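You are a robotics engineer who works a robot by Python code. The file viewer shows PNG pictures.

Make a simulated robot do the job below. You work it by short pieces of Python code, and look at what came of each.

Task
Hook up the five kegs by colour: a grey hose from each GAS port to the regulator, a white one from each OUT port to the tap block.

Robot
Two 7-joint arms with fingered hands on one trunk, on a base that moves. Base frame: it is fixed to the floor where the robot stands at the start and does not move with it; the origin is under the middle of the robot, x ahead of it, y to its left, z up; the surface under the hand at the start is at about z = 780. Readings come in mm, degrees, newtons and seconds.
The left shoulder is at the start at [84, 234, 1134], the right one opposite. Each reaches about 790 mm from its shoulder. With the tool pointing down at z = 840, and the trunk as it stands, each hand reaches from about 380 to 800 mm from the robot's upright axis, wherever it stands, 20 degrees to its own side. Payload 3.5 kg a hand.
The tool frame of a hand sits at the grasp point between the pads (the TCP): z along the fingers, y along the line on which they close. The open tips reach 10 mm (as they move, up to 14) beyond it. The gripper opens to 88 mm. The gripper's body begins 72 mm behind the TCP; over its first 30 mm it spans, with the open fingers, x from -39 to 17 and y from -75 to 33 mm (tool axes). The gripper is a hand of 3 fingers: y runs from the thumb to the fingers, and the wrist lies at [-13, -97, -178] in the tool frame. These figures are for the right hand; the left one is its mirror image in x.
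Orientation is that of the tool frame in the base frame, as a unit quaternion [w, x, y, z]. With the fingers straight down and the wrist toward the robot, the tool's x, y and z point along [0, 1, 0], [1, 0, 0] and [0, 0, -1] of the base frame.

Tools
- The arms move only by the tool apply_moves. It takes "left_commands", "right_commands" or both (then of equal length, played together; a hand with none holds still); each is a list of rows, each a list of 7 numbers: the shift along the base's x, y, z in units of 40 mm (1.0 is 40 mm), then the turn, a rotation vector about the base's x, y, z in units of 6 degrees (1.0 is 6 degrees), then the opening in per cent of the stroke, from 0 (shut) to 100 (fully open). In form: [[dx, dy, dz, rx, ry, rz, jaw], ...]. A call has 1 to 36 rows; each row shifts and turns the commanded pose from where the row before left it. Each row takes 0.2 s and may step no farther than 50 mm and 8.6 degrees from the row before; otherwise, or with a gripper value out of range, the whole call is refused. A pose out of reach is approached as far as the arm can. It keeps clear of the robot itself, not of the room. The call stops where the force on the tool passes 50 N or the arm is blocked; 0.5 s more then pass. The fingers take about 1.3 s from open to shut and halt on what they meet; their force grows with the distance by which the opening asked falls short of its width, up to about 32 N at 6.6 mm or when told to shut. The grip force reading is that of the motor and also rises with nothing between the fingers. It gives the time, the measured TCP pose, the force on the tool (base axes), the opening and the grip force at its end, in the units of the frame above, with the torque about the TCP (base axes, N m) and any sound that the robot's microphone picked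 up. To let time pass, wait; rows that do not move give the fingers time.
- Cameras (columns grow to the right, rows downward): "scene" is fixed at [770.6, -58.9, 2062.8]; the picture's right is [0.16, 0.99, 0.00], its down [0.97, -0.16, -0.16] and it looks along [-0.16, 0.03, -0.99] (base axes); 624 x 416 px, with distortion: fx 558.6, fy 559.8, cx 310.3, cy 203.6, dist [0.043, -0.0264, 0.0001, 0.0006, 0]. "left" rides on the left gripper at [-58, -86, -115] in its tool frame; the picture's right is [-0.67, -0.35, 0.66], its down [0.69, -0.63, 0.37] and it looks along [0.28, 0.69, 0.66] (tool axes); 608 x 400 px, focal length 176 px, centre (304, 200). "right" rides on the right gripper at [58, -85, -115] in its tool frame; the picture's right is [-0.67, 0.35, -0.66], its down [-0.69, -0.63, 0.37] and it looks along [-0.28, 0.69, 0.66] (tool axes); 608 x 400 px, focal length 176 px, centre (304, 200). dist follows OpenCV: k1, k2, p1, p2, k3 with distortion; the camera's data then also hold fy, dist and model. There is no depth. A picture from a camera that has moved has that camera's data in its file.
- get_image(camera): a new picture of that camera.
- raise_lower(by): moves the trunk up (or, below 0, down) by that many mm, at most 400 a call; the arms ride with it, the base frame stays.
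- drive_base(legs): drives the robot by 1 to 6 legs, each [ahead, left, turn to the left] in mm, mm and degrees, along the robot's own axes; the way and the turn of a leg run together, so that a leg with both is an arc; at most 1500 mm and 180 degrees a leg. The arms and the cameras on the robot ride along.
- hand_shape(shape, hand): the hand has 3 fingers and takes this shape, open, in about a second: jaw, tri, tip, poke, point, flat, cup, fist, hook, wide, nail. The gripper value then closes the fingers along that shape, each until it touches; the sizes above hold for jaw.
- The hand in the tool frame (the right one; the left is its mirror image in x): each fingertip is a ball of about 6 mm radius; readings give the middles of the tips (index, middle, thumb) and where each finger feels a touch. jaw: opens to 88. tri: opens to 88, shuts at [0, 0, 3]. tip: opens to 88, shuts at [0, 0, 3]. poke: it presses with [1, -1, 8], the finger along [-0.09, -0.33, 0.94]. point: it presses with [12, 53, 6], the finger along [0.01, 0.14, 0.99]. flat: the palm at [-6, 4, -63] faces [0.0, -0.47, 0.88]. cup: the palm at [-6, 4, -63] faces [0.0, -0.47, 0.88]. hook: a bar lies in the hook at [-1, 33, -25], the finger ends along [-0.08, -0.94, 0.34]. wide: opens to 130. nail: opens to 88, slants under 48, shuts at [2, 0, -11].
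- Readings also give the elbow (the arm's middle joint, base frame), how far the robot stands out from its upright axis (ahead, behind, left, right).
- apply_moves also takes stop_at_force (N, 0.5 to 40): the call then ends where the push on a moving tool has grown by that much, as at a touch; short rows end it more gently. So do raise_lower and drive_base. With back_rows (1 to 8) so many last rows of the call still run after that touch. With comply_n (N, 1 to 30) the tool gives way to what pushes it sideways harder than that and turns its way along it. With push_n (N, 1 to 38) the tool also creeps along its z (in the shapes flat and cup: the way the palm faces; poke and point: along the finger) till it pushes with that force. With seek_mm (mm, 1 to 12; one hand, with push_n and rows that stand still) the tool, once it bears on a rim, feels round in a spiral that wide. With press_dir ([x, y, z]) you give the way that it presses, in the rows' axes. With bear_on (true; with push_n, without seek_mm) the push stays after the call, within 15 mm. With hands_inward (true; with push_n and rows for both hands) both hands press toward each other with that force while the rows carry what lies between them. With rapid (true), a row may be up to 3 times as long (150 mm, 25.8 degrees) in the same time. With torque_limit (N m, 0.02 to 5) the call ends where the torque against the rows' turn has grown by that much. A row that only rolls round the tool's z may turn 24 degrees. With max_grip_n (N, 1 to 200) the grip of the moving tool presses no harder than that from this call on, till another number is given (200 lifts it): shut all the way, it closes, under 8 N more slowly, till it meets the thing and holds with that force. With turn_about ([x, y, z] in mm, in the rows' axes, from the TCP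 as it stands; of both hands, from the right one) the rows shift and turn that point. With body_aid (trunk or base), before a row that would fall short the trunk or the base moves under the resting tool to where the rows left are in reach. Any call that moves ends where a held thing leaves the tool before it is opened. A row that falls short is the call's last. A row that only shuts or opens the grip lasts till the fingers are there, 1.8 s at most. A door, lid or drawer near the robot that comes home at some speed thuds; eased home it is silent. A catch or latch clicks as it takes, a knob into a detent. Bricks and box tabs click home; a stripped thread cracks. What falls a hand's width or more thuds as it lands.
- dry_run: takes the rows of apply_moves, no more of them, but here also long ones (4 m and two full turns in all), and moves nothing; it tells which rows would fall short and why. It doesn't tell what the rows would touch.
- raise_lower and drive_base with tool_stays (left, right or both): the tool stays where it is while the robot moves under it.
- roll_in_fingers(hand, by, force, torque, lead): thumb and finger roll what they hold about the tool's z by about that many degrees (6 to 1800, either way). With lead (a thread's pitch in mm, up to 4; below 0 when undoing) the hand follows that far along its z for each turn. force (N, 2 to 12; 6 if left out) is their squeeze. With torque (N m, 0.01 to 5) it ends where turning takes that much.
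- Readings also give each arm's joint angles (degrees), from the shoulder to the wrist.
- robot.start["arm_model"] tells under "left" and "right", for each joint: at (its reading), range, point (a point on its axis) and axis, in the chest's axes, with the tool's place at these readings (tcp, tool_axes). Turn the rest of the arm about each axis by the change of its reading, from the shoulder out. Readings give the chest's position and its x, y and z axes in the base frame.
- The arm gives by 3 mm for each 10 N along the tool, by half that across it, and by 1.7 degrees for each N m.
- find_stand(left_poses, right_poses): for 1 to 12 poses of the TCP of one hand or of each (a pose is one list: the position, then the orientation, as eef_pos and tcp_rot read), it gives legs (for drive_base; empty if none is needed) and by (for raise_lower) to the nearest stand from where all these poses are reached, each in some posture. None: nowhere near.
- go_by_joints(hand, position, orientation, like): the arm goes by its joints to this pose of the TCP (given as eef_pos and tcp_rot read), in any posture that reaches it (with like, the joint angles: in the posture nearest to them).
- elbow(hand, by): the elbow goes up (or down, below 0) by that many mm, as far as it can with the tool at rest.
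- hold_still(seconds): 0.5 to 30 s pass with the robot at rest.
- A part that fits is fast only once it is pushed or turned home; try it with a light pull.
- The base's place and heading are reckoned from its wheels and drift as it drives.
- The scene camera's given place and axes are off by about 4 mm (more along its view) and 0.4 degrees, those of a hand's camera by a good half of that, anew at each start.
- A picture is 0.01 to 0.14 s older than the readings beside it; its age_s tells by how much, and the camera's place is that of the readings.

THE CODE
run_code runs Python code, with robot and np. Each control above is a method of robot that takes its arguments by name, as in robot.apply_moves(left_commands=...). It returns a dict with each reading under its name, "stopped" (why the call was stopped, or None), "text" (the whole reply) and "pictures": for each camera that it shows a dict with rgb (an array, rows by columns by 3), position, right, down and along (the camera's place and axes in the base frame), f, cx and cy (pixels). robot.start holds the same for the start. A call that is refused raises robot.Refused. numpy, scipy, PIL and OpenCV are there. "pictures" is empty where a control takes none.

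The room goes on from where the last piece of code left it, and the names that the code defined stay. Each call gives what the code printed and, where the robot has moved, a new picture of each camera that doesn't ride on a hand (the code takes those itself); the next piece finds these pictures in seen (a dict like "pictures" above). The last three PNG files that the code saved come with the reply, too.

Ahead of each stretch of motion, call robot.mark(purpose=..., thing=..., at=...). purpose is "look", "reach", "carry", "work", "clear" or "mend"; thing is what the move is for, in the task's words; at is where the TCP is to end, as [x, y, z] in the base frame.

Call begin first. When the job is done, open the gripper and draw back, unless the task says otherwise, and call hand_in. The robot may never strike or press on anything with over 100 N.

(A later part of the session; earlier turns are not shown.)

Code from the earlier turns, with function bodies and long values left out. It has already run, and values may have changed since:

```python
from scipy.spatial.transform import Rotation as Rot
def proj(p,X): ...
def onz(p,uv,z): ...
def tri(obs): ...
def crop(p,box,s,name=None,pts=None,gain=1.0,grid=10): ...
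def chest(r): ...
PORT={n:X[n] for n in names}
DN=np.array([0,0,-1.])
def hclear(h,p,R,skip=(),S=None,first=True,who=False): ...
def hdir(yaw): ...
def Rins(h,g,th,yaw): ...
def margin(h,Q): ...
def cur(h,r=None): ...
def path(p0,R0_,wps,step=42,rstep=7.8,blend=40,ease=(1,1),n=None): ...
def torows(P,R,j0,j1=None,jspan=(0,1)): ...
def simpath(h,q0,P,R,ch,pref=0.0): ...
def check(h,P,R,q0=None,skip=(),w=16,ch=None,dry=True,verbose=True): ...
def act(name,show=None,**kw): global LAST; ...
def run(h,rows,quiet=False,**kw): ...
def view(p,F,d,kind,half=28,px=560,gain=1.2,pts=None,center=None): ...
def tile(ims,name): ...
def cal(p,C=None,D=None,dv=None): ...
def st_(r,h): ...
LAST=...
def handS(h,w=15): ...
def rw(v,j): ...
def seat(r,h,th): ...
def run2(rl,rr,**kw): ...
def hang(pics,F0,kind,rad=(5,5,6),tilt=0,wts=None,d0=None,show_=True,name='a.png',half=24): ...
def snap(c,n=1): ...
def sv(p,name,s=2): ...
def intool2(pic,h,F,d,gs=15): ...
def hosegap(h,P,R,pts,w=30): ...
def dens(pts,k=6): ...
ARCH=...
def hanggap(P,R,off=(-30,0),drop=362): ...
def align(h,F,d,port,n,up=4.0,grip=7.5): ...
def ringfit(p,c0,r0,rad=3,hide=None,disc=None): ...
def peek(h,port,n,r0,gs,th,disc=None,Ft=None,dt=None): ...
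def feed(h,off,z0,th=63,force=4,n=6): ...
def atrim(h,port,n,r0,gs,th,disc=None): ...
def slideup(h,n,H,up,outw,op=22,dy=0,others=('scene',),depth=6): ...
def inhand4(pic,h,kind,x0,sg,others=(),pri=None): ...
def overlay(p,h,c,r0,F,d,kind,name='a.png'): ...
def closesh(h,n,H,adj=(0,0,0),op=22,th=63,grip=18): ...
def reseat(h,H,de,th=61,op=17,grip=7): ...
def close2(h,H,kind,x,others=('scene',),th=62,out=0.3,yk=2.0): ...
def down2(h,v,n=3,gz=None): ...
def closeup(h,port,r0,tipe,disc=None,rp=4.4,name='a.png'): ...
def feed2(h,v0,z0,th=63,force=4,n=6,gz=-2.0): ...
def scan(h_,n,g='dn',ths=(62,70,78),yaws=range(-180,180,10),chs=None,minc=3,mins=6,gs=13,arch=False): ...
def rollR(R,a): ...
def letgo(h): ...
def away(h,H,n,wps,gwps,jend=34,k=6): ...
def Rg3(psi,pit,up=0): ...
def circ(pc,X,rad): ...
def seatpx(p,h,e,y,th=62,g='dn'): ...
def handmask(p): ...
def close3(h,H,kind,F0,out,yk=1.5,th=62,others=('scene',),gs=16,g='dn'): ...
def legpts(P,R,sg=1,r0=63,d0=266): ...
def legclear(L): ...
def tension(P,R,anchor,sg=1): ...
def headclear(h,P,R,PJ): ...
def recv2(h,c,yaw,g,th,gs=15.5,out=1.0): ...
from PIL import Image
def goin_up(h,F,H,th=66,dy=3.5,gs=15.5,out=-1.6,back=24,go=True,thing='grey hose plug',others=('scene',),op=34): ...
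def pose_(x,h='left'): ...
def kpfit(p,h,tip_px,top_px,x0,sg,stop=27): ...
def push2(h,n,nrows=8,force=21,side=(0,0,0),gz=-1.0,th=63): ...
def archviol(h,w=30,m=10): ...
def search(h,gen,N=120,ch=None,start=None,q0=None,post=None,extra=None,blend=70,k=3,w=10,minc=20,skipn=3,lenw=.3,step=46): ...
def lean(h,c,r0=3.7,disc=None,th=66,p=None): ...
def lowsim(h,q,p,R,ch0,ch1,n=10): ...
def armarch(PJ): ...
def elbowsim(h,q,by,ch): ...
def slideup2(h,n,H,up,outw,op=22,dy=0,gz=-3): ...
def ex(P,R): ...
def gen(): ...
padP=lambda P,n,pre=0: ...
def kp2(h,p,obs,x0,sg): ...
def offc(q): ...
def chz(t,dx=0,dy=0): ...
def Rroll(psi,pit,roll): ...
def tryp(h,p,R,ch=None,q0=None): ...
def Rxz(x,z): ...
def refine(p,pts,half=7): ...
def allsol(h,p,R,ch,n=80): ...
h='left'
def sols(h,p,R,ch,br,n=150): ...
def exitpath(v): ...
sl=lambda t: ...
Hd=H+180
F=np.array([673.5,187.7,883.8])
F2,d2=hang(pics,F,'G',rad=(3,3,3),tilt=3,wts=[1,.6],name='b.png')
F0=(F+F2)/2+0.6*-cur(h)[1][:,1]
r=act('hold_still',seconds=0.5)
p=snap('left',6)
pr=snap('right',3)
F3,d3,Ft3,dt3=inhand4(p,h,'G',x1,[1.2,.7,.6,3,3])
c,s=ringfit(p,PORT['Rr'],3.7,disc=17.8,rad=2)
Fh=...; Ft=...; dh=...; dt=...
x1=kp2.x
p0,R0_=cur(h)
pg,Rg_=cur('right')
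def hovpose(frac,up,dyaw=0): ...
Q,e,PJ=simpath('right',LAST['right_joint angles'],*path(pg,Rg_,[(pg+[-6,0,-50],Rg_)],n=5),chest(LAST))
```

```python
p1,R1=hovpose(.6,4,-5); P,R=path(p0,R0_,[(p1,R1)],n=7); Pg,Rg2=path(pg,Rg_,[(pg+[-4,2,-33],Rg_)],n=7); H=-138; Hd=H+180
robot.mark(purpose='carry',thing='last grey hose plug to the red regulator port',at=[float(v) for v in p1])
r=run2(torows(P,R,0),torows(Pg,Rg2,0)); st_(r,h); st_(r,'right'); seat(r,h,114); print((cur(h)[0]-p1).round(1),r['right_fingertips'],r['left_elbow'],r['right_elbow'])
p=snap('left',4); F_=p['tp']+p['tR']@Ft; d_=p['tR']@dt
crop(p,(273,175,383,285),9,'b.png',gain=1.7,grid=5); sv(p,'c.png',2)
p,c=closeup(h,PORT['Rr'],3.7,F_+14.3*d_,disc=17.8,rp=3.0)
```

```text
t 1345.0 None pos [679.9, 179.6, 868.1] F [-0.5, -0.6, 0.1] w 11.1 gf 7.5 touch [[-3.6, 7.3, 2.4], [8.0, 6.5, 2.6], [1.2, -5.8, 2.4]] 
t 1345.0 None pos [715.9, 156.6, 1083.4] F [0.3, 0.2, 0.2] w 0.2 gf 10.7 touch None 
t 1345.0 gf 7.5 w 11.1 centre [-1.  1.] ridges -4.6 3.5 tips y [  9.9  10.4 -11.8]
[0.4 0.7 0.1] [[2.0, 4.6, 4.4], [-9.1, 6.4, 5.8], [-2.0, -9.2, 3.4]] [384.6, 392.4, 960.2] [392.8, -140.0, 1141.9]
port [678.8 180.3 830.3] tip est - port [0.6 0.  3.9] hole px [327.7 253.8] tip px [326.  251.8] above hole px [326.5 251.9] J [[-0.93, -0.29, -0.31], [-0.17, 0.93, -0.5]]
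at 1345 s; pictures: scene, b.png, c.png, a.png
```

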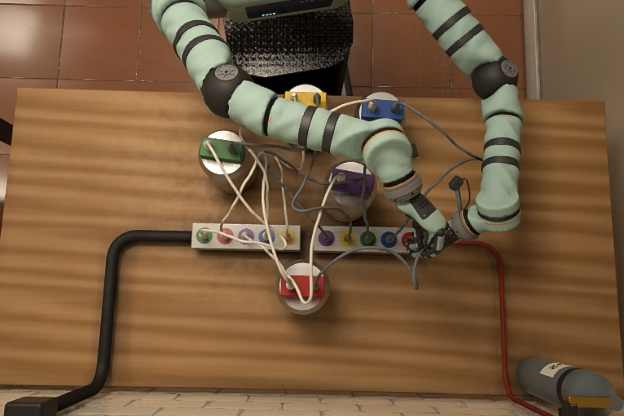

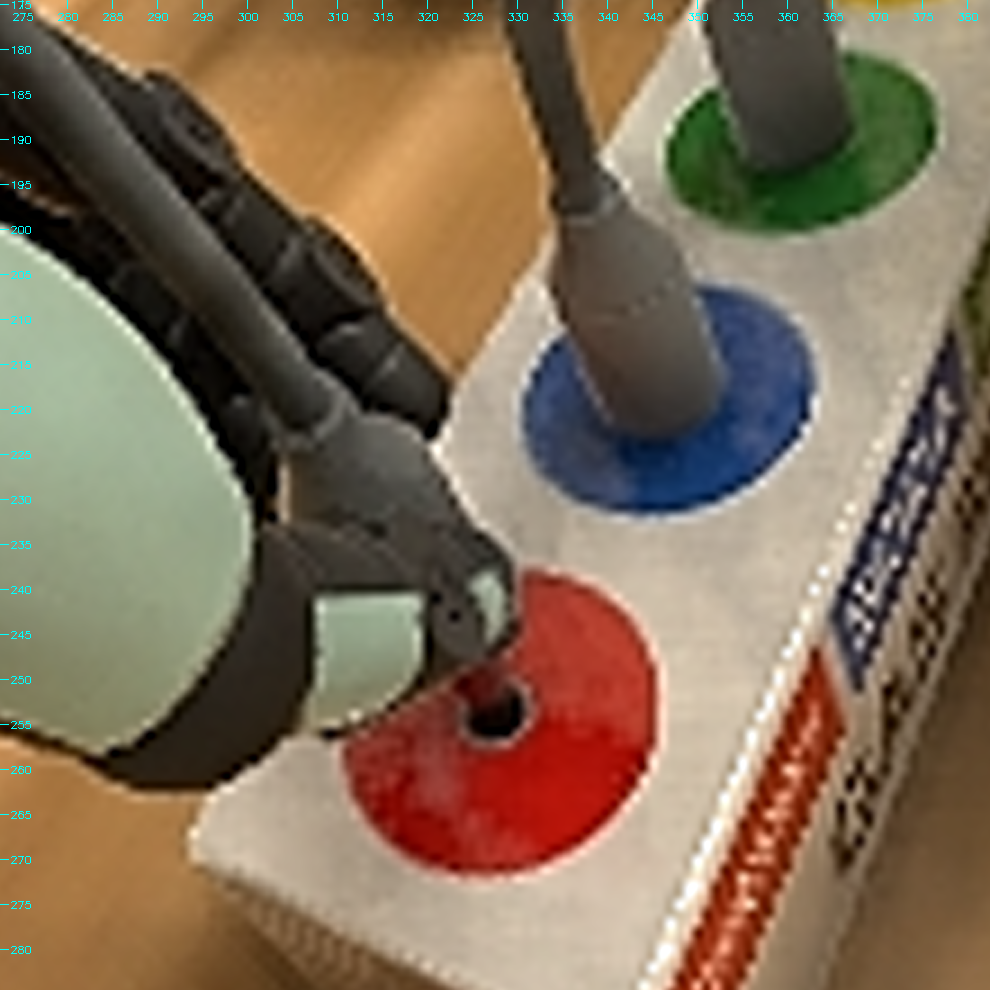

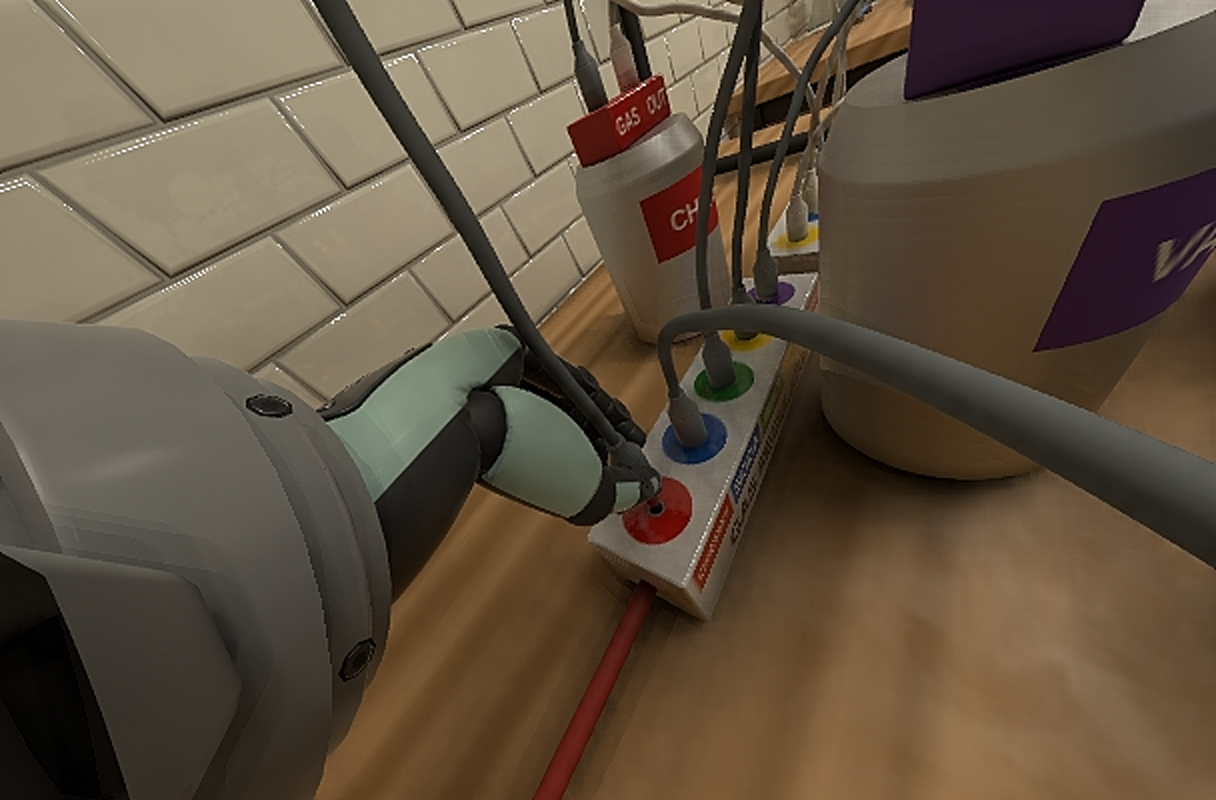

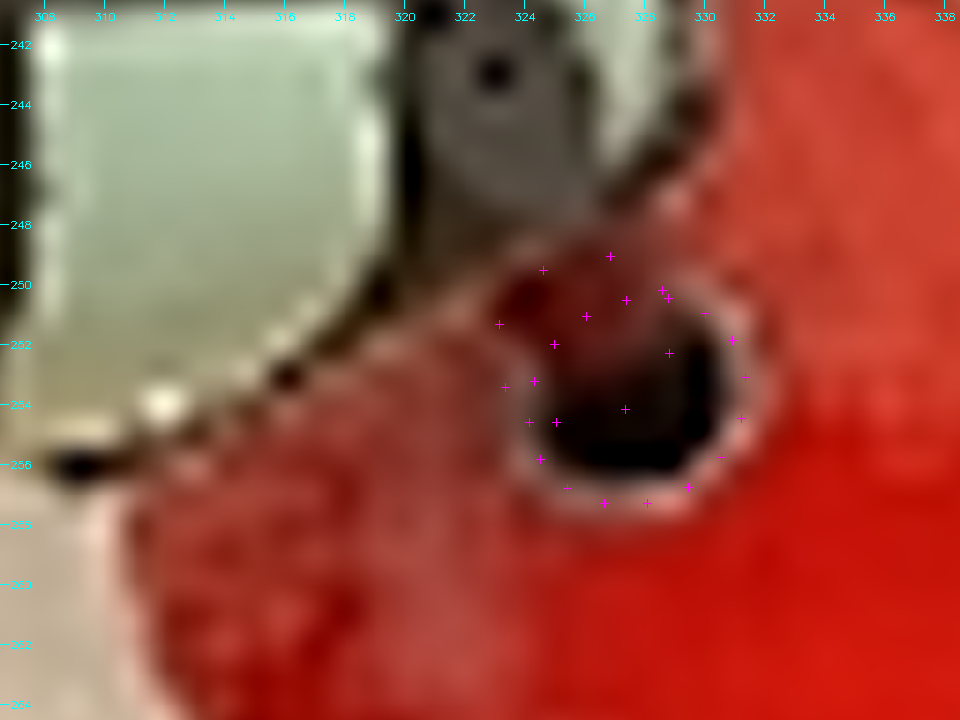

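```python
robot.mark(purpose='work',thing='plug into the red regulator port',at=[679.4,179.6,855.])
z0=cur(h)[0][2]-3.9
dep,p=feed2(h,(-0.5,0.1),z0,th=114,n=7,force=4.5,gz=-1.6)
p,c2,g_,dl=lean(h,c,3.7,disc=17.8,th=114); print(dl.round(3), LAST['right_fingertips'])
F3,d3,Ft3,dt3=kp2(h,p,[(p,-33,(306.8,219.8),.5)],[16.9,2.3,1.1,112.6,-12],[1,.6,.5,4,4]); Image.fromarray(view(p,F3,d3,'G',half=24,px=720,gain=2.0)).save('b.png')
```

```text
t 1346.9 stopped in row 7 (left hand): the force on the tool changed by as much as was asked; the commanded pose now lies on the row's line, as far along as the tool got pos [678.6, 180.0, 860.1] F [-0.2, 0.9, -0.4] w 11.5 gf 7.2 touch [[-3.5, 6.8, 2.0], [7.5, 6.4, 2.8], [0.5, -6.8, 1.3]] 
depth 4.1
t 1346.9 gf 7.2 w 11.5 centre [-1.1  0.6] ridges -3.5 3.4 tips y [  9.9  11.6 -11.8]
t 1346.9 gf 7.2 w 11.5 centre [-1.1  0.6] ridges -3.5 3.4 tips y [  9.9  11.6 -11.8]
port [678.7 180.3 830.3] grip rel port [ 1.2 -1.  26.3]
[-0.  0. -1.] [[2.0, 4.6, 4.4], [-9.1, 6.4, 5.8], [-2.0, -9.2, 3.4]]
x [ 17.1   2.2   1.1 113.7 -11.4] res [-0.1 -0.   0.2 -0.2 -0.1  0.3  0.2] tip [679.  180.7 825.4] tilt 3.8 [-0.   0.1 -1. ]
at 1347 s; pictures: scene, a.png, b.png
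```

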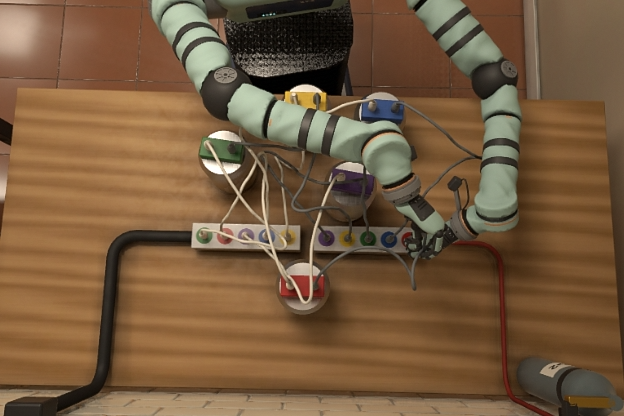

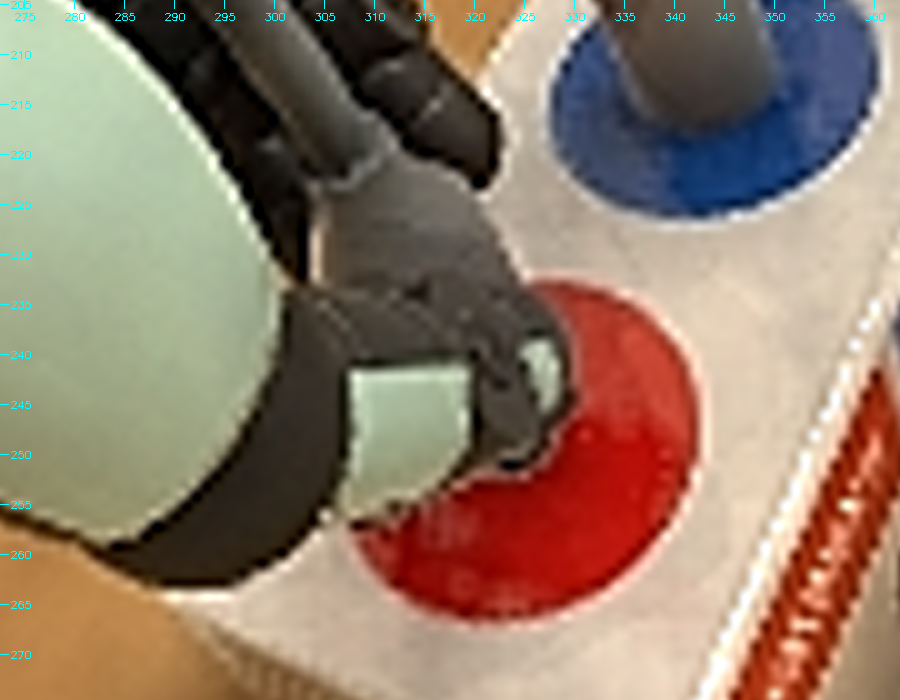

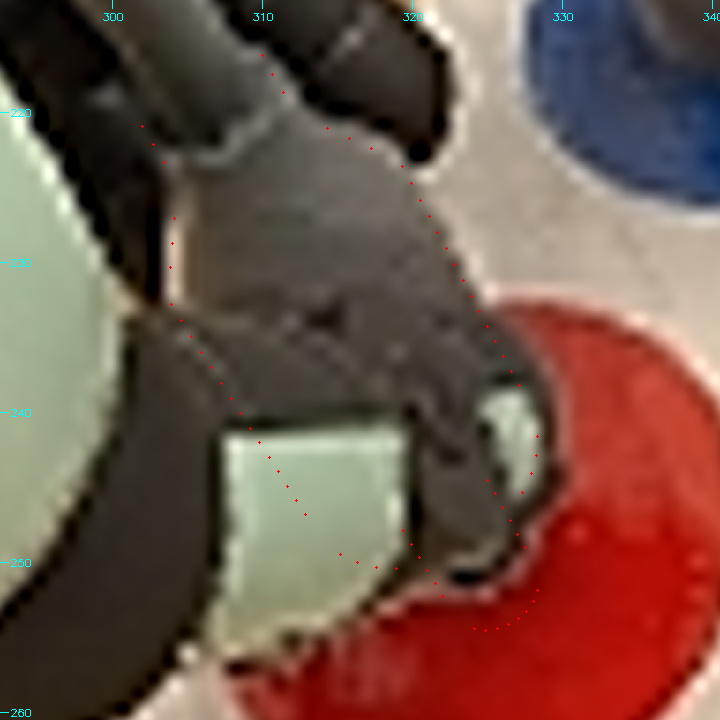

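```python
p=slideup2(h,'Rr',Hd,9.6,0.8,op=22,dy=0,gz=0)
c3,s=ringfit(p,c2,3.7,disc=17.8,rad=1.5); print(c3.round(1),s)
Fs,ds=hang([p],c3+[0,0,9.4],'G',rad=(1.5,1.5,1.2),tilt=6,nopin=True); intool2(p,h,Fs,ds,26.5); print((Fs-c3).round(1),ds.round(3))
crop(p,(285,200,365,285),11,'b.png',gain=1.8,grid=5)
```

```text
t 1348.9 None pos [679.2, 180.1, 870.4] F [-0.1, 0.3, 0.0] w 19.3 gf 0.1 touch None 
[679.4 180.5 830.3] 0.49813688951014445
front [677.8 181.9 840.1] d [-0.12, 0.14, -0.98] scores [0.34]
plug in tool: along 27.5 out 1.0 y 1.4 theta 113.2
[-1.6  1.4  9.8] [-0.1  0.1 -1. ]
at 1349 s; pictures: scene, a.png, b.png
```

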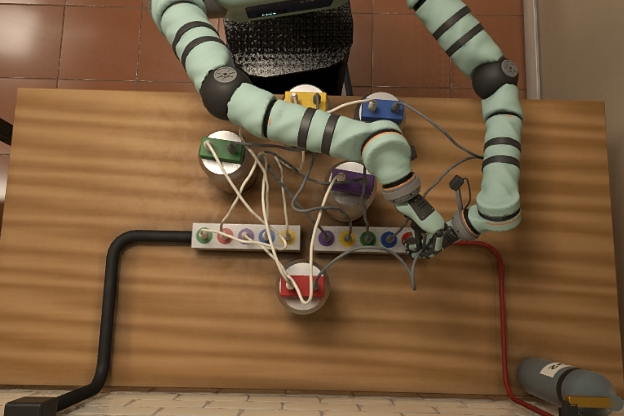

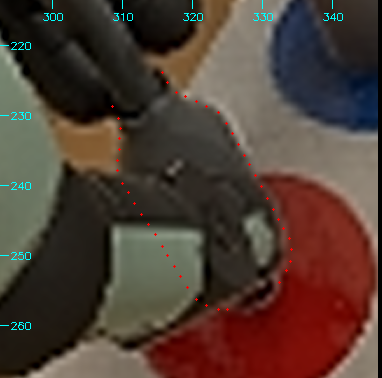

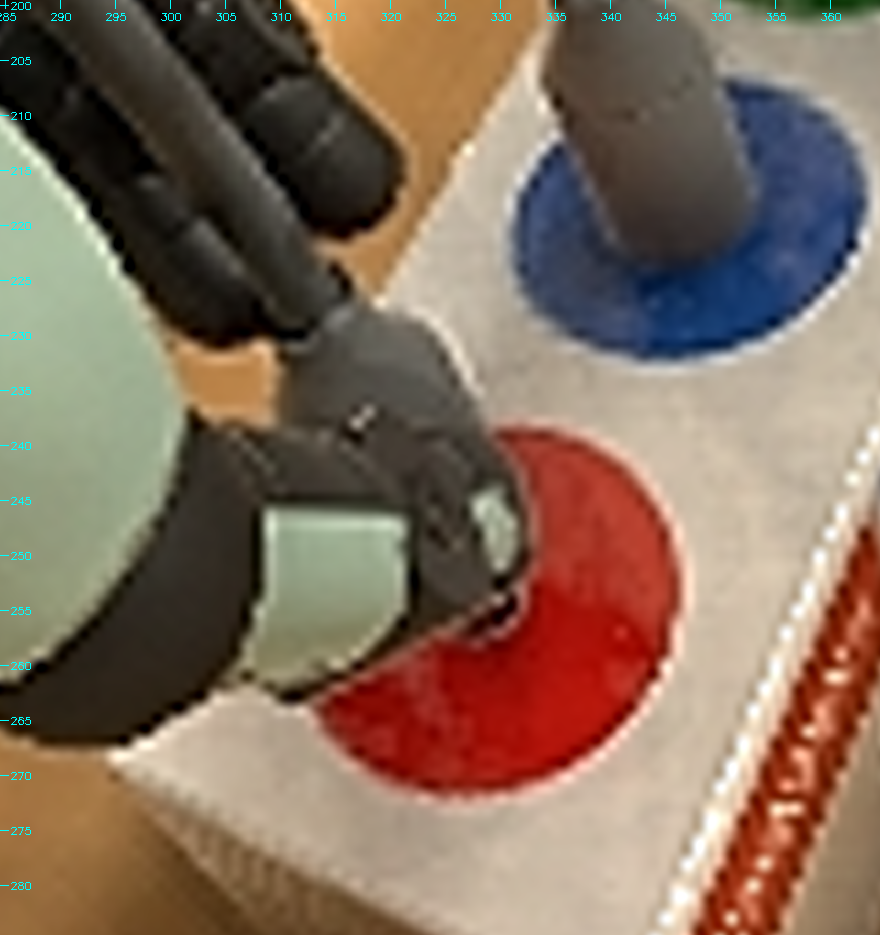

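```python
print('upright top px',proj(cal(p),c3+[0,0,42.4]).round(1),'seen top rel port',(onz(cal(p),(312.6,227.3),830.3+42.4)-c3).round(1))
ok=closesh(h,'Rr',Hd,adj=(0,0,-1.6),op=22,th=114,grip=18); print(ok,LAST['left_fingertips'])
p=snap('left',4); crop(p,(285,200,365,285),11,'b.png',gain=1.8,grid=5)
c3,s=ringfit(p,c3,3.7,disc=17.8,rad=1.5); print(c3.round(1),s); T=p['tp']+np.array(LAST['left_fingertips'])@p['tR'].T; print((T-c3).round(1))
Image.fromarray(view(p,c3+[0,0,9.3],DN,'G',half=24,px=720,gain=2.0)).save('a.png'); print('upright top px',proj(cal(p),c3+[0,0,42.4]).round(1))
```

```text
upright top px [313.5 229.6] seen top rel port [ 1.7 -2.2 42.4]
t 1351.1 None pos [678.7, 180.6, 870.2] F [0.1, -0.2, 1.5] w 6.7 gf 12.9 touch [[-2.1, 3.0, 1.9], [8.7, 6.2, 4.7], [1.0, -4.0, 2.9]] 
t 1351.1 gf 12.9 w 6.7 centre [-5.2  0. ] ridges -2.5 3.9 tips y [ 4.6 10.6 -7.9]
TCP over port 39.9
False [[-5.3, 4.6, 2.0], [8.8, 10.6, 2.4], [-0.3, -7.9, 1.7]]
[679.2 180.3 830.3] 0.5326802364759742
[[-1.  -7.2 40.6]
 [13.  -3.6 35.6]
 [-5.6  5.  37.3]]
upright top px [313.4 228.9]
at 1351 s; pictures: scene, b.png, a.png
```

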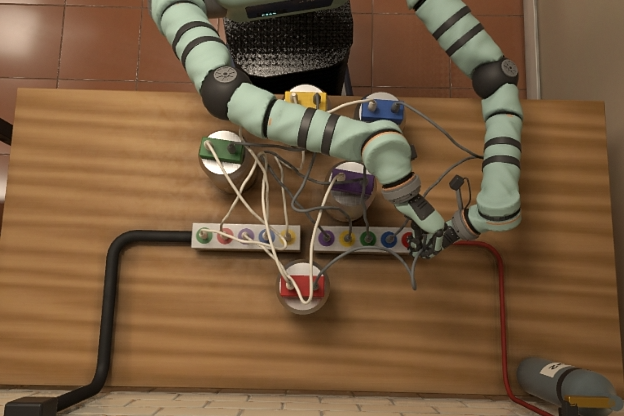

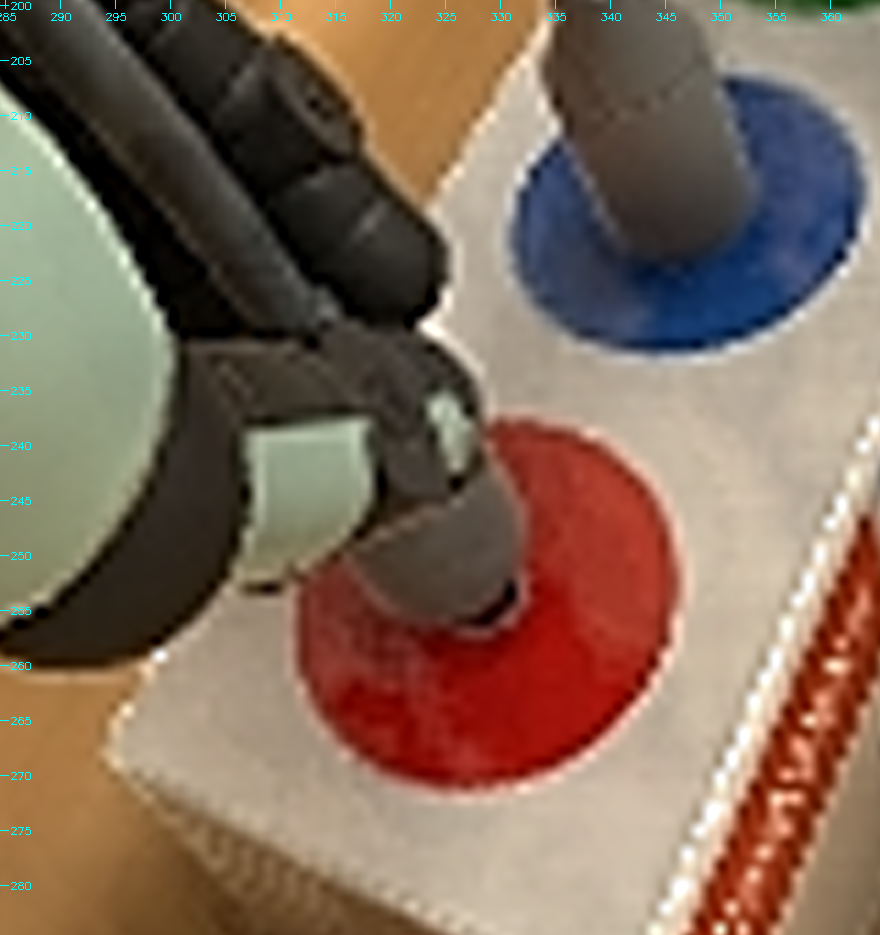

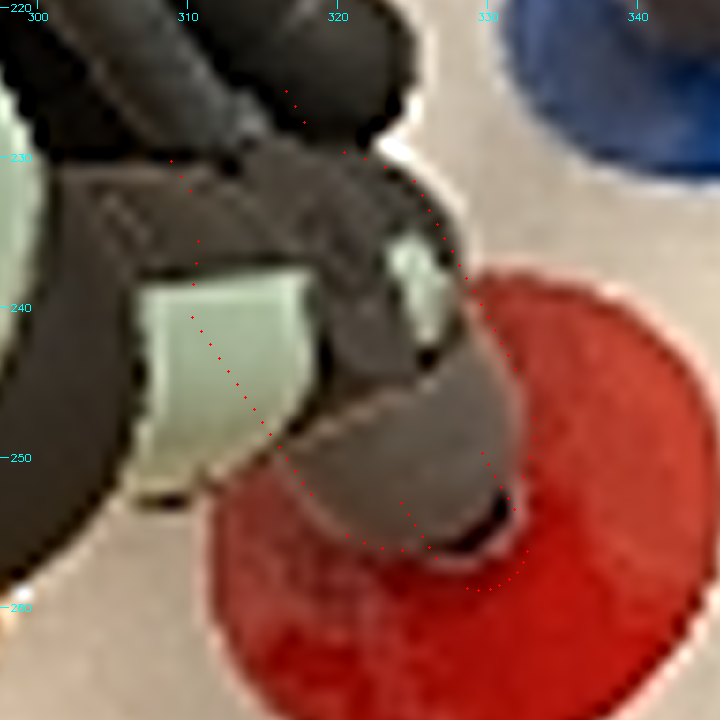

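```python
r=push2(h,'Rr',9,21,side=(-1.9,0.7,0),gz=-0.9,th=114)
p=snap('left',3); crop(p,(285,200,365,285),11,'b.png',gain=1.8,grid=5); print(r['right_fingertips'],r['right_force'])
```

```text
t 1354.0 None pos [676.5, 177.6, 850.7] F [0.4, -8.8, 12.1] w 4.7 gf 17.9 touch [None, [6.9, 3.8, 2.5], [-4.0, -0.3, -5.0]] 
went 19.5 TCP over port 20.4 [[-2.3, 2.7, 1.2], [7.5, 8.2, 3.1], [-9.6, 3.4, -2.2]]
[[2.0, 4.6, 4.4], [-9.1, 6.4, 5.8], [-2.0, -9.2, 3.4]] [-0.8, -0.3, 0.2]
at 1354 s; pictures: scene, b.png
```

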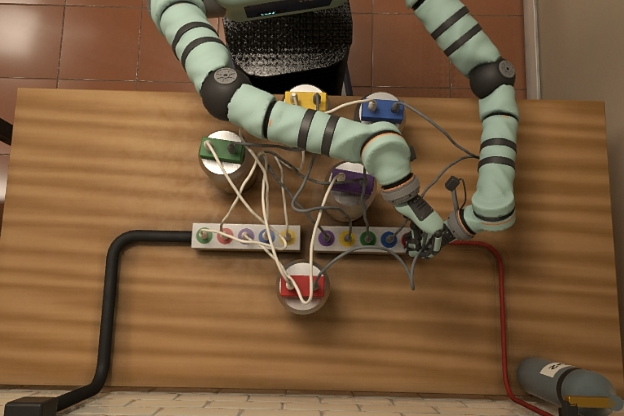

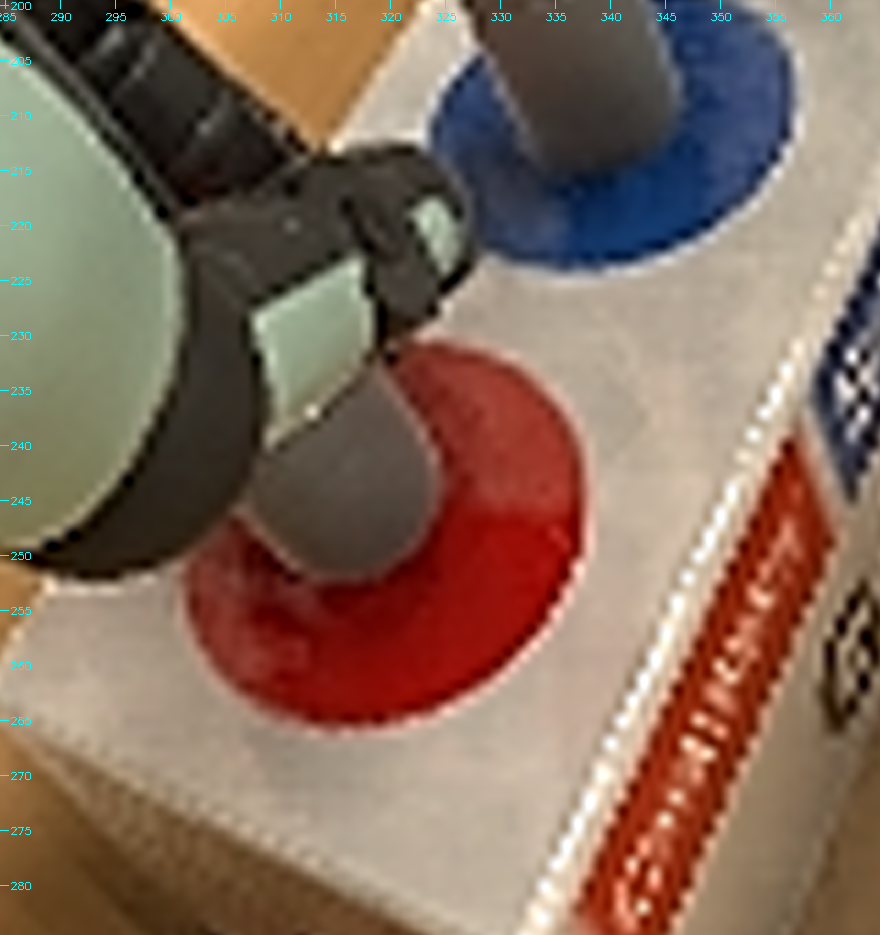

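```python
p=snap('left',4); pr=snap('right',3); ps=snap('scene',3)
c3,s=ringfit(p,PORT['Rr'],3.7,disc=17.8,rad=2.5); print(c3.round(1),s,proj(cal(p),c3).round(1))
T=p['tp']+np.array(LAST['left_fingertips'])@p['tR'].T; print((T-c3).round(1)); print(((p['tp']+np.array([c for c in LAST['left_touch'] if c])@p['tR'].T)-c3).round(1))
tile([view(p,c3+[0,0,z],DN,'G',half=24,px=420,gain=2.0) for z in (0,4.5,9.3)],'a.png')
crop(pr,(0,215,110,305),9,'b.png',gain=1.9,grid=10,pts=proj(cal(pr),[c3+[0,0,33],c3+[0,0,42.4]])); crop(ps,(390,215,450,265),16,'c.png',gain=1.8,grid=5)
```

```text
[678.8 181.4 830.3] 0.41353454649243476 [319.2 247.4]
[[ -1.8  -7.9  21.2]
 [  8.5  -7.   16.5]
 [ -6.  -11.4  27.3]]
[[ 5.3 -3.9 16.6]
 [-3.8 -4.4 27.1]]
at 1354 s; pictures: a.png, b.png, c.png
```

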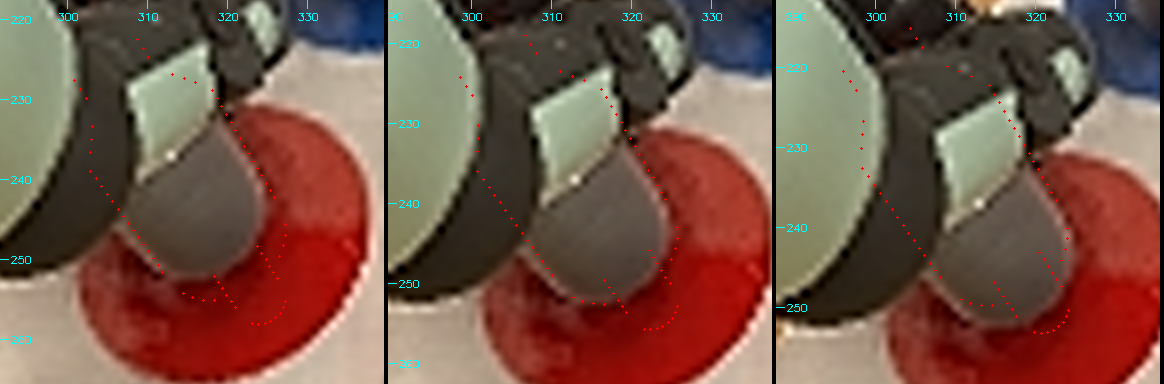

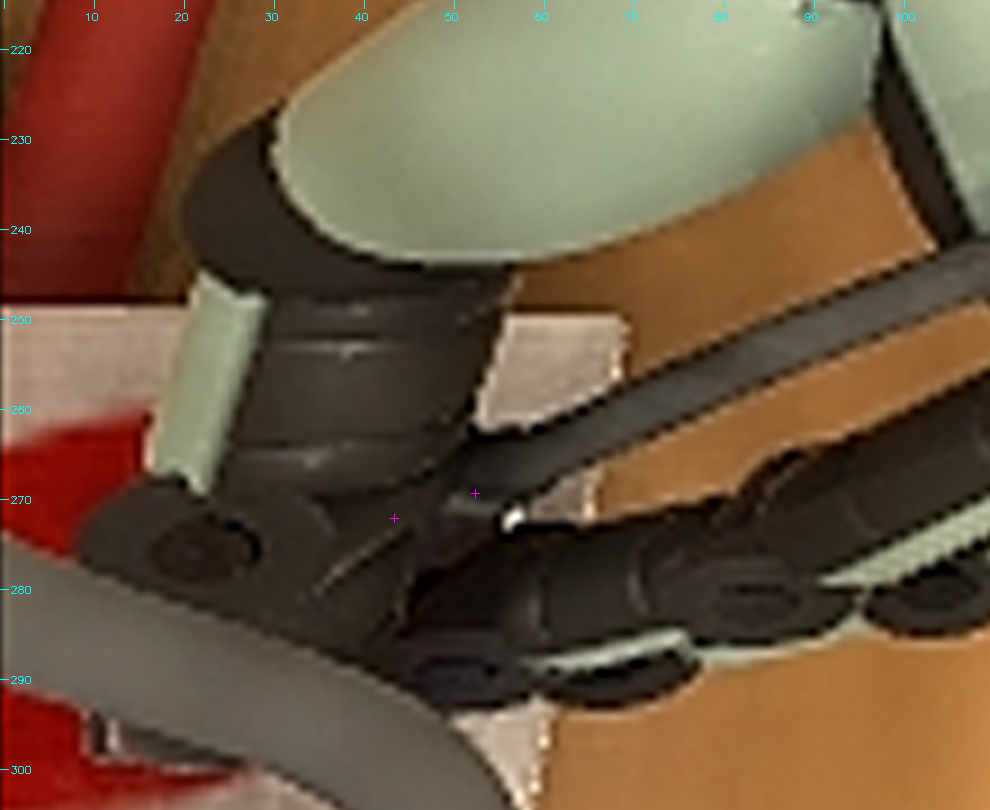

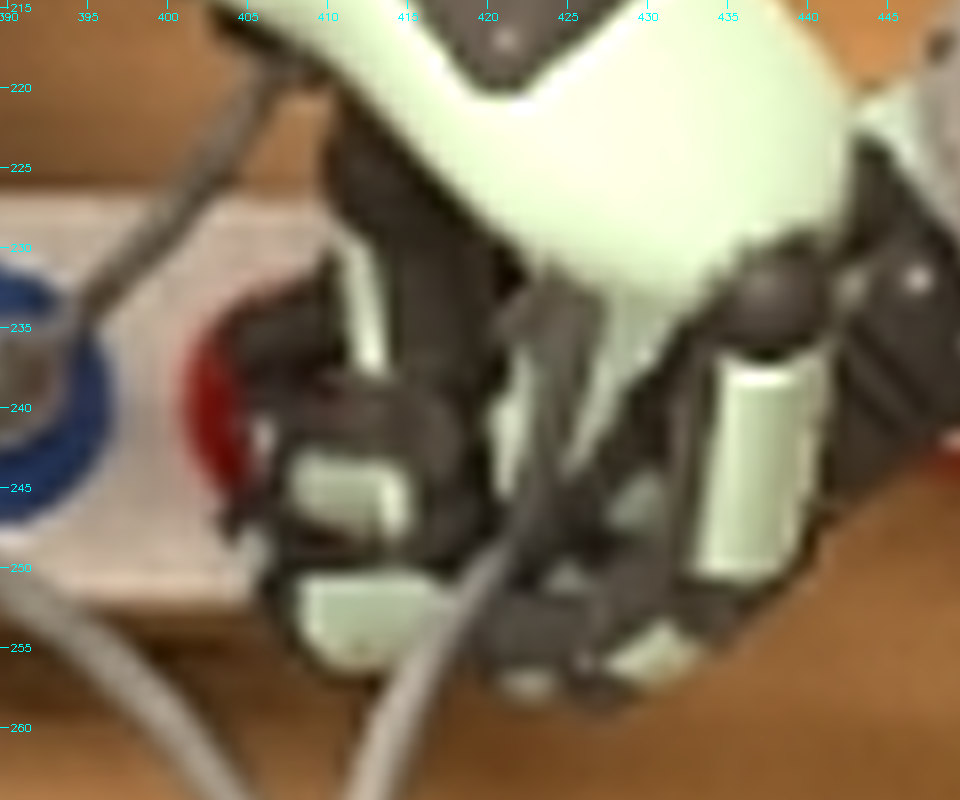

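```python
robot.mark(purpose='mend',thing='half-seated plug in the red regulator port',at=[679.,181.,863.])
r=run(h,[rw([0,-1.0,3.5],0),rw([0,0,0],26),rw([0,0,0],26),rw([0,0,0],26)],quiet=True); st_(r,h); print(r['left_fingertips'])
p=snap('left',3); pr=snap('right',3); c3,s=ringfit(p,c3,3.7,disc=17.8,rad=2); print(c3.round(1),s,(p['tp']-c3).round(1))
tile([view(p,c3+[0,0,z],DN,'G',half=24,px=420,gain=2.0) for z in (0,4.5,9.3)],'a.png')
crop(pr,(0,215,110,305),9,'b.png',gain=1.9,grid=10,pts=proj(cal(pr),[c3+[0,0,33],c3+[0,0,42.4]]))
```

```text
t 1355.6 None pos [676.8, 180.1, 849.6] F [-1.7, 0.2, 0.1] w 22.9 gf 0.0 touch None 
[[-4.7, 17.0, 2.7], [9.9, 17.2, 3.2], [0.9, -18.3, 2.8]]
[678.3 183.3 830.3] 0.2501592833775397 [-1.6 -3.7 18.7]
at 1356 s; pictures: scene, a.png, b.png
```

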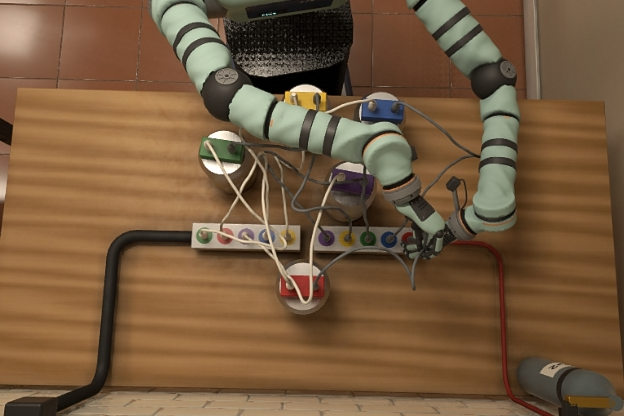

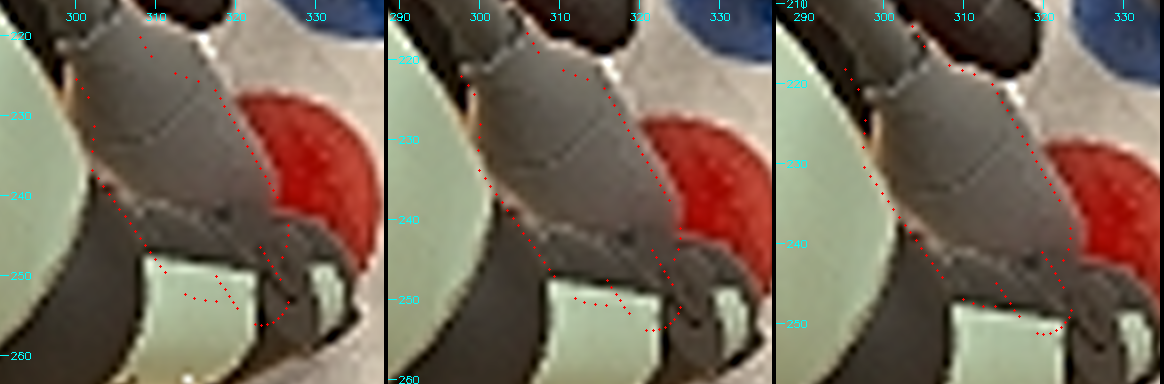

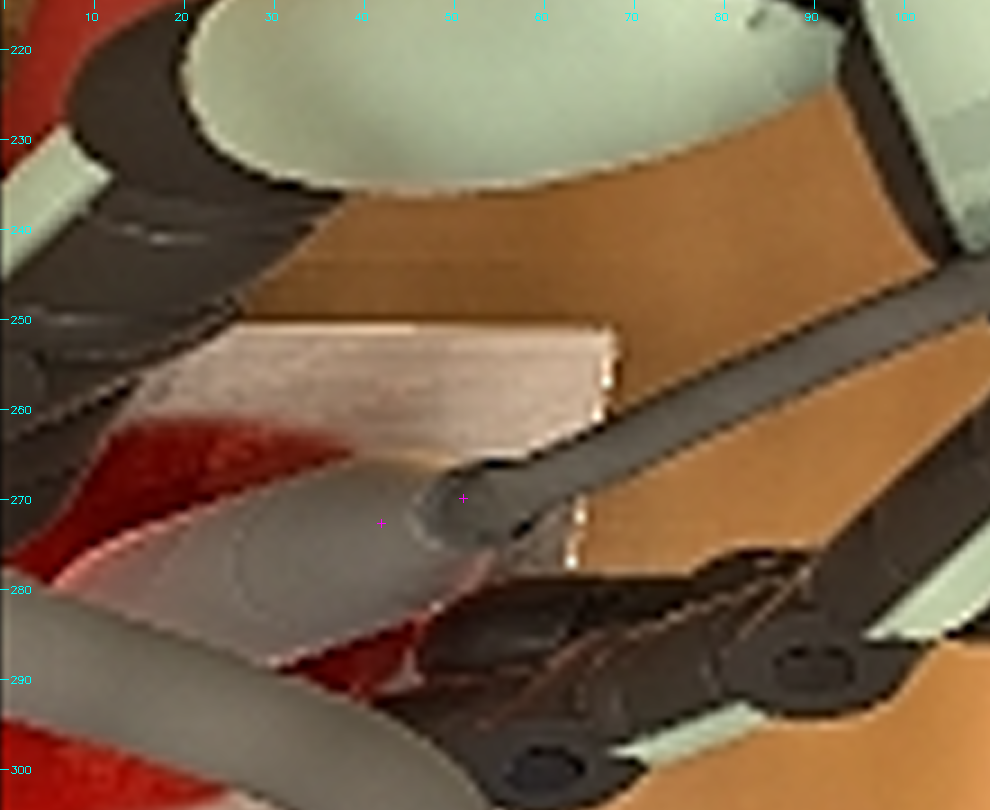

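```python
cb,s=ringfit(p,PORT['Rb'],3.7,disc=17.8,rad=2.5); print('Rb',cb.round(1),s)
X,e=tri([(cal(p),(301.8,218.3)),(cal(pr),(51.3,271.2))]); c3=PORT['Rr'].copy(); print('top rel port',(X-c3).round(1),e)
Fs,ds=hang([p,pr],X-[0,0,33],'G',rad=(2.5,2.5,3),tilt=5,nopin=True,wts=[1,.5]); print((Fs-c3).round(1),ds.round(3)); intool2(p,h,Fs,ds,10)
crop(p,(285,195,365,280),11,'b.png',gain=1.8,grid=5,pts=proj(cal(p),[c3+17.8*hdir(a) for a in range(0,360,15)]+[PORT['Rb']+17.8*hdir(a) for a in range(0,360,15)]))
```

```text
Rb [669.8 136.2 830.3] 0.2858811600677034
top rel port [ 0.2  1.9 39.1] [array([-0.8, -0.1]), array([-1.3,  0.5])]
front [678.5 182.1 836.2] d [-0.03, 0.04, -1.0] scores [0.34, 0.22]
[-0.7  1.7  5.9] [-0.  0. -1.]
plug in tool: along 10.1 out 4.1 y -0.5 theta 113.5
at 1356 s; pictures: a.png, b.png
```

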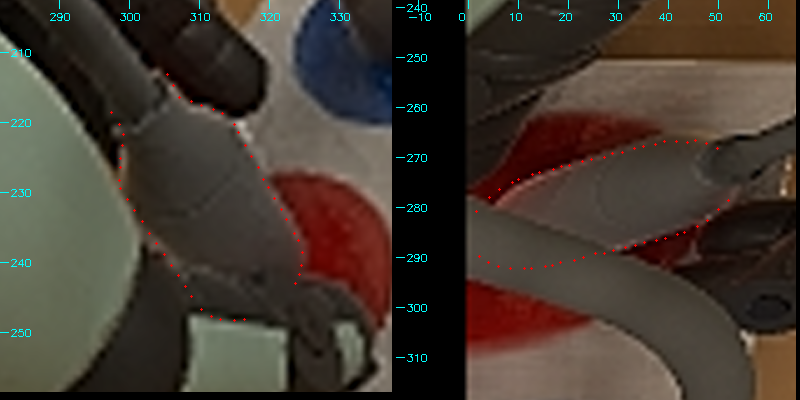

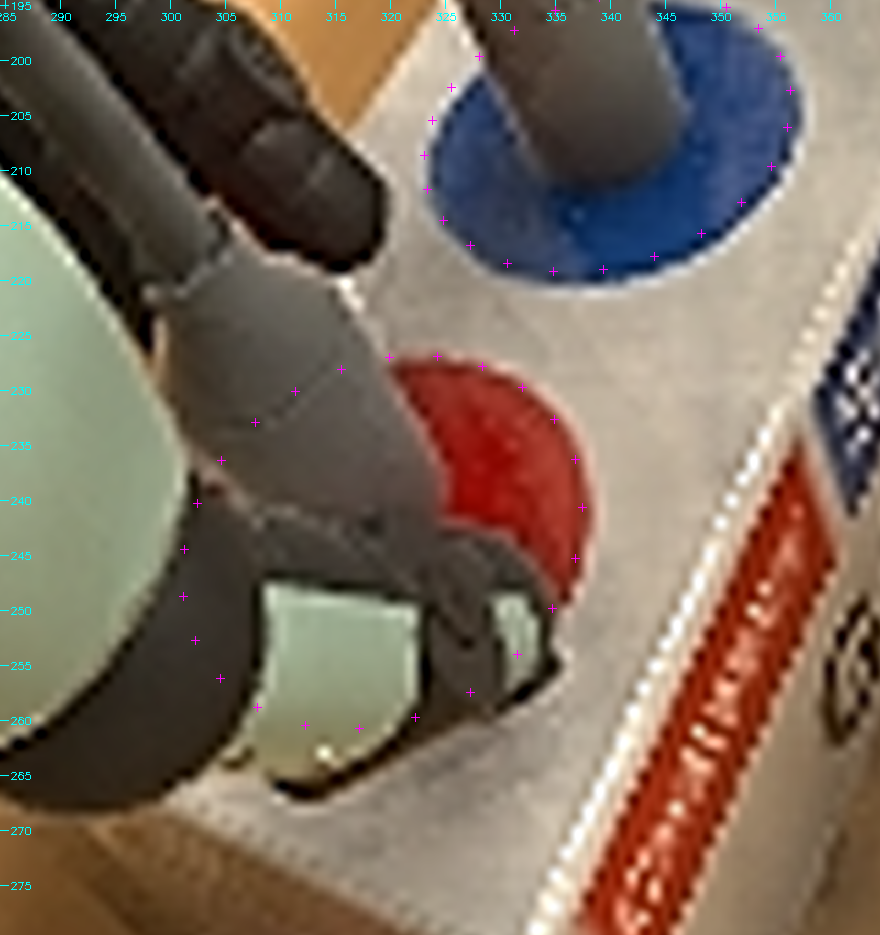

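```python
c3=np.array([678.5,181.4,830.3]); Fn=np.array([678.7,181.9,836.2]); dn_=np.array([-.02,.0,-1.]); p0,R0_=cur(h)
R1=Rins('left','up',69,H); neck=Fn-24.8*dn_
p1=neck-R1@np.array([0,1.0,3])-0.3*hdir(Hd); print(p1.round(1),(p1-p0).round(1),np.degrees(Rot.from_matrix(R1@R0_.T).magnitude()))
P,R=path(p0,R0_,[(p1,R1)],n=4); Q,t=check(h,P,R,w=22); print(hosegap(h,P,R,[Fn,Fn+[0,0,18]],w=22)-5)
r=run(h,torows(P,R,26,22)+[rw([0,0,0],22)],quiet=True); st_(r,h); print((cur(h)[0]-p1).round(1))
p=snap('left',3); pr=snap('right',3)
Fs,ds=hang([p,pr],Fn,'G',rad=(2,2,2),tilt=4,nopin=True,wts=[1,.5]); print((Fs-c3).round(1),ds.round(3)); intool2(p,h,Fs,ds,25)
crop(p,(285,200,365,285),11,'b.png',gain=1.8,grid=5,pts=proj(cal(p),[c3+17.8*hdir(a) for a in range(0,360,15)]+[Fs-33*ds]))
```

```text
[679.1 183.2 863.8] [ 2.3  3.1 14.2] 7.9840005355226955
rows 4 hand clear (21.9, 'reg', [-2.0, -23.0, -16.0]) at 0 | sim err 0 margin 32 arm clear 110@3 minJ6 85 end [ 87.  51. -43.  58. 132. -91.   6.] elbow [397. 378. 973.]
  dry: every row is in reach
[1 1 2 3 3]
t 1357.0 None pos [681.3, 181.6, 864.4] F [-0.4, 0.4, 0.2] w 18.8 gf 0.0 touch None 
[ 2.2 -1.6  0.6]
front [678.4 181.8 839.5] d [-0.02, -0.02, -1.0] scores [0.31, 0.23]
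[-0.1  0.4  9.2] [-0. -0. -1.]
plug in tool: along 22.1 out -0.6 y -1.6 theta 109.6
at 1357 s; pictures: scene, a.png, b.png
```

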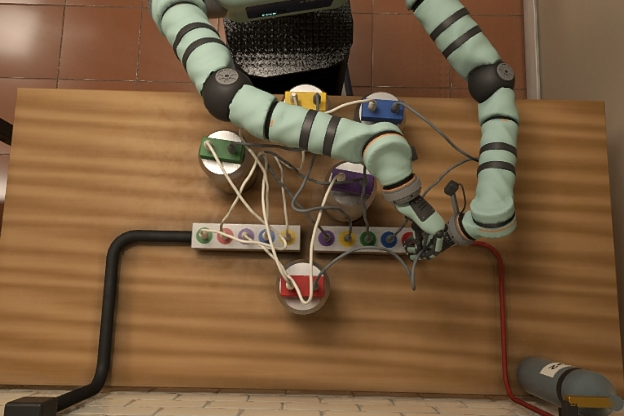

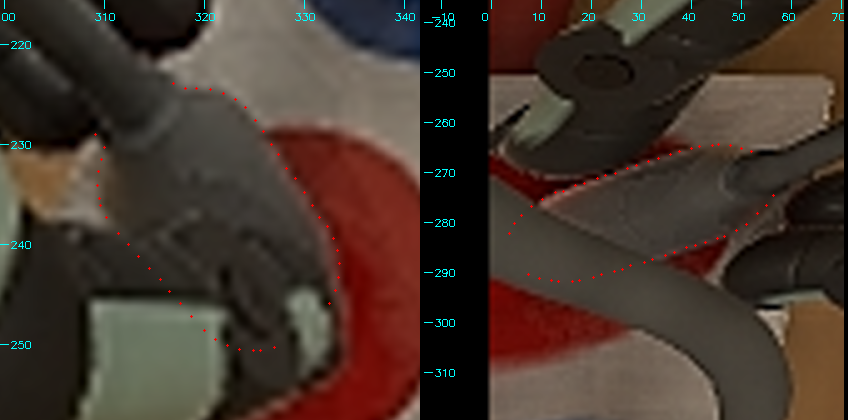

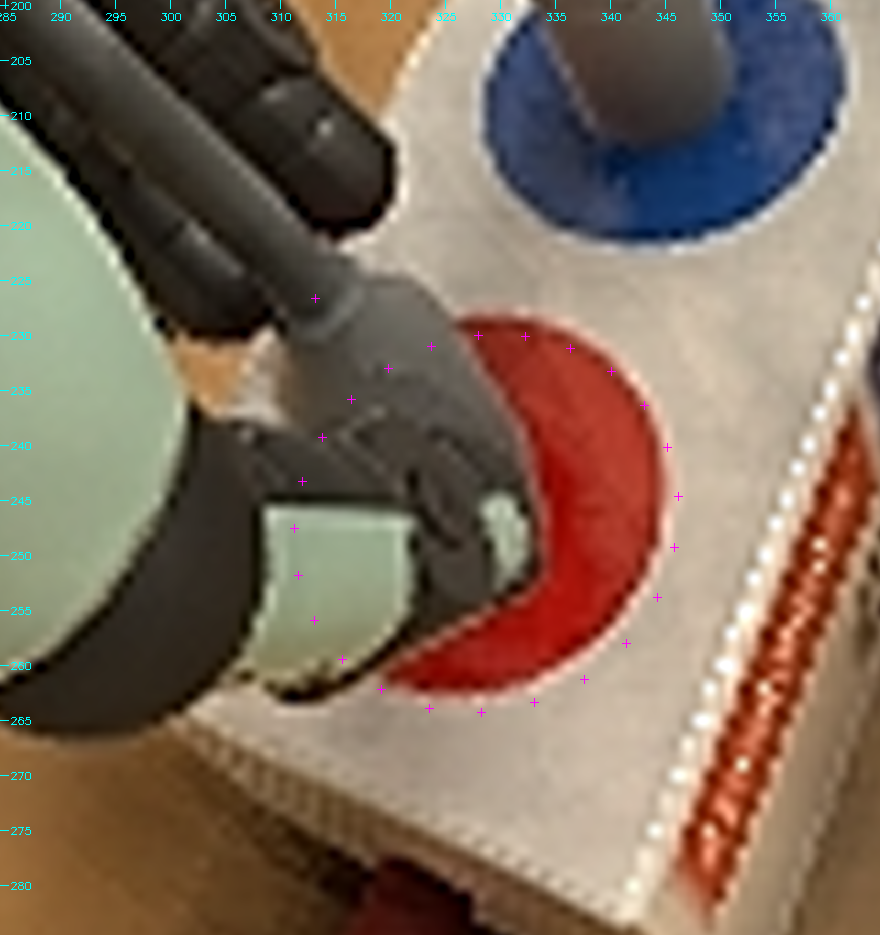

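```python
c4,s=ringfit(p,c3+[2,-1.2,0],3.7,disc=17.8,rad=2); print(c4.round(1),s)
X,e=tri([(cal(p),(313.0,226.8)),(cal(pr),(52.3,271))]); print('top rel port (right cam frame)',(X-c3).round(1),e)
for z in (5,6,7.5,9.3):
    top=onz(cal(p),(313.0,226.8),830.3+z+33); dd=c4+[0,0,z-14.3]-top; dd/=np.linalg.norm(dd); print(z,'top rel',(top-c4).round(1),end=' '); intool2(p,h,top+33*dd,dd,25)
tile([view(p,c4+[0,0,z],DN,'G',half=22,px=400,gain=2.2) for z in (3,6,9.3)],'a.png')
```

```text
[679.4 180.3 830.3] 0.3105075119518948
top rel port (right cam frame) [ 0.7  0.9 41.8] [array([0.2, 0.1]), array([ 0.3, -0.1])]
5 top rel [ 1.9  0.2 38. ] plug in tool: along 26.2 out 0.0 y 1.1 theta 109.2
6 top rel [ 1.4  0.7 39. ] plug in tool: along 25.3 out -0.1 y 0.5 theta 109.3
7.5 top rel [ 0.6  1.4 40.5] plug in tool: along 23.8 out -0.2 y -0.3 theta 109.4
9.3 top rel [-0.3  2.2 42.3] plug in tool: along 21.9 out -0.4 y -1.4 theta 109.6
at 1357 s; pictures: a.png
```

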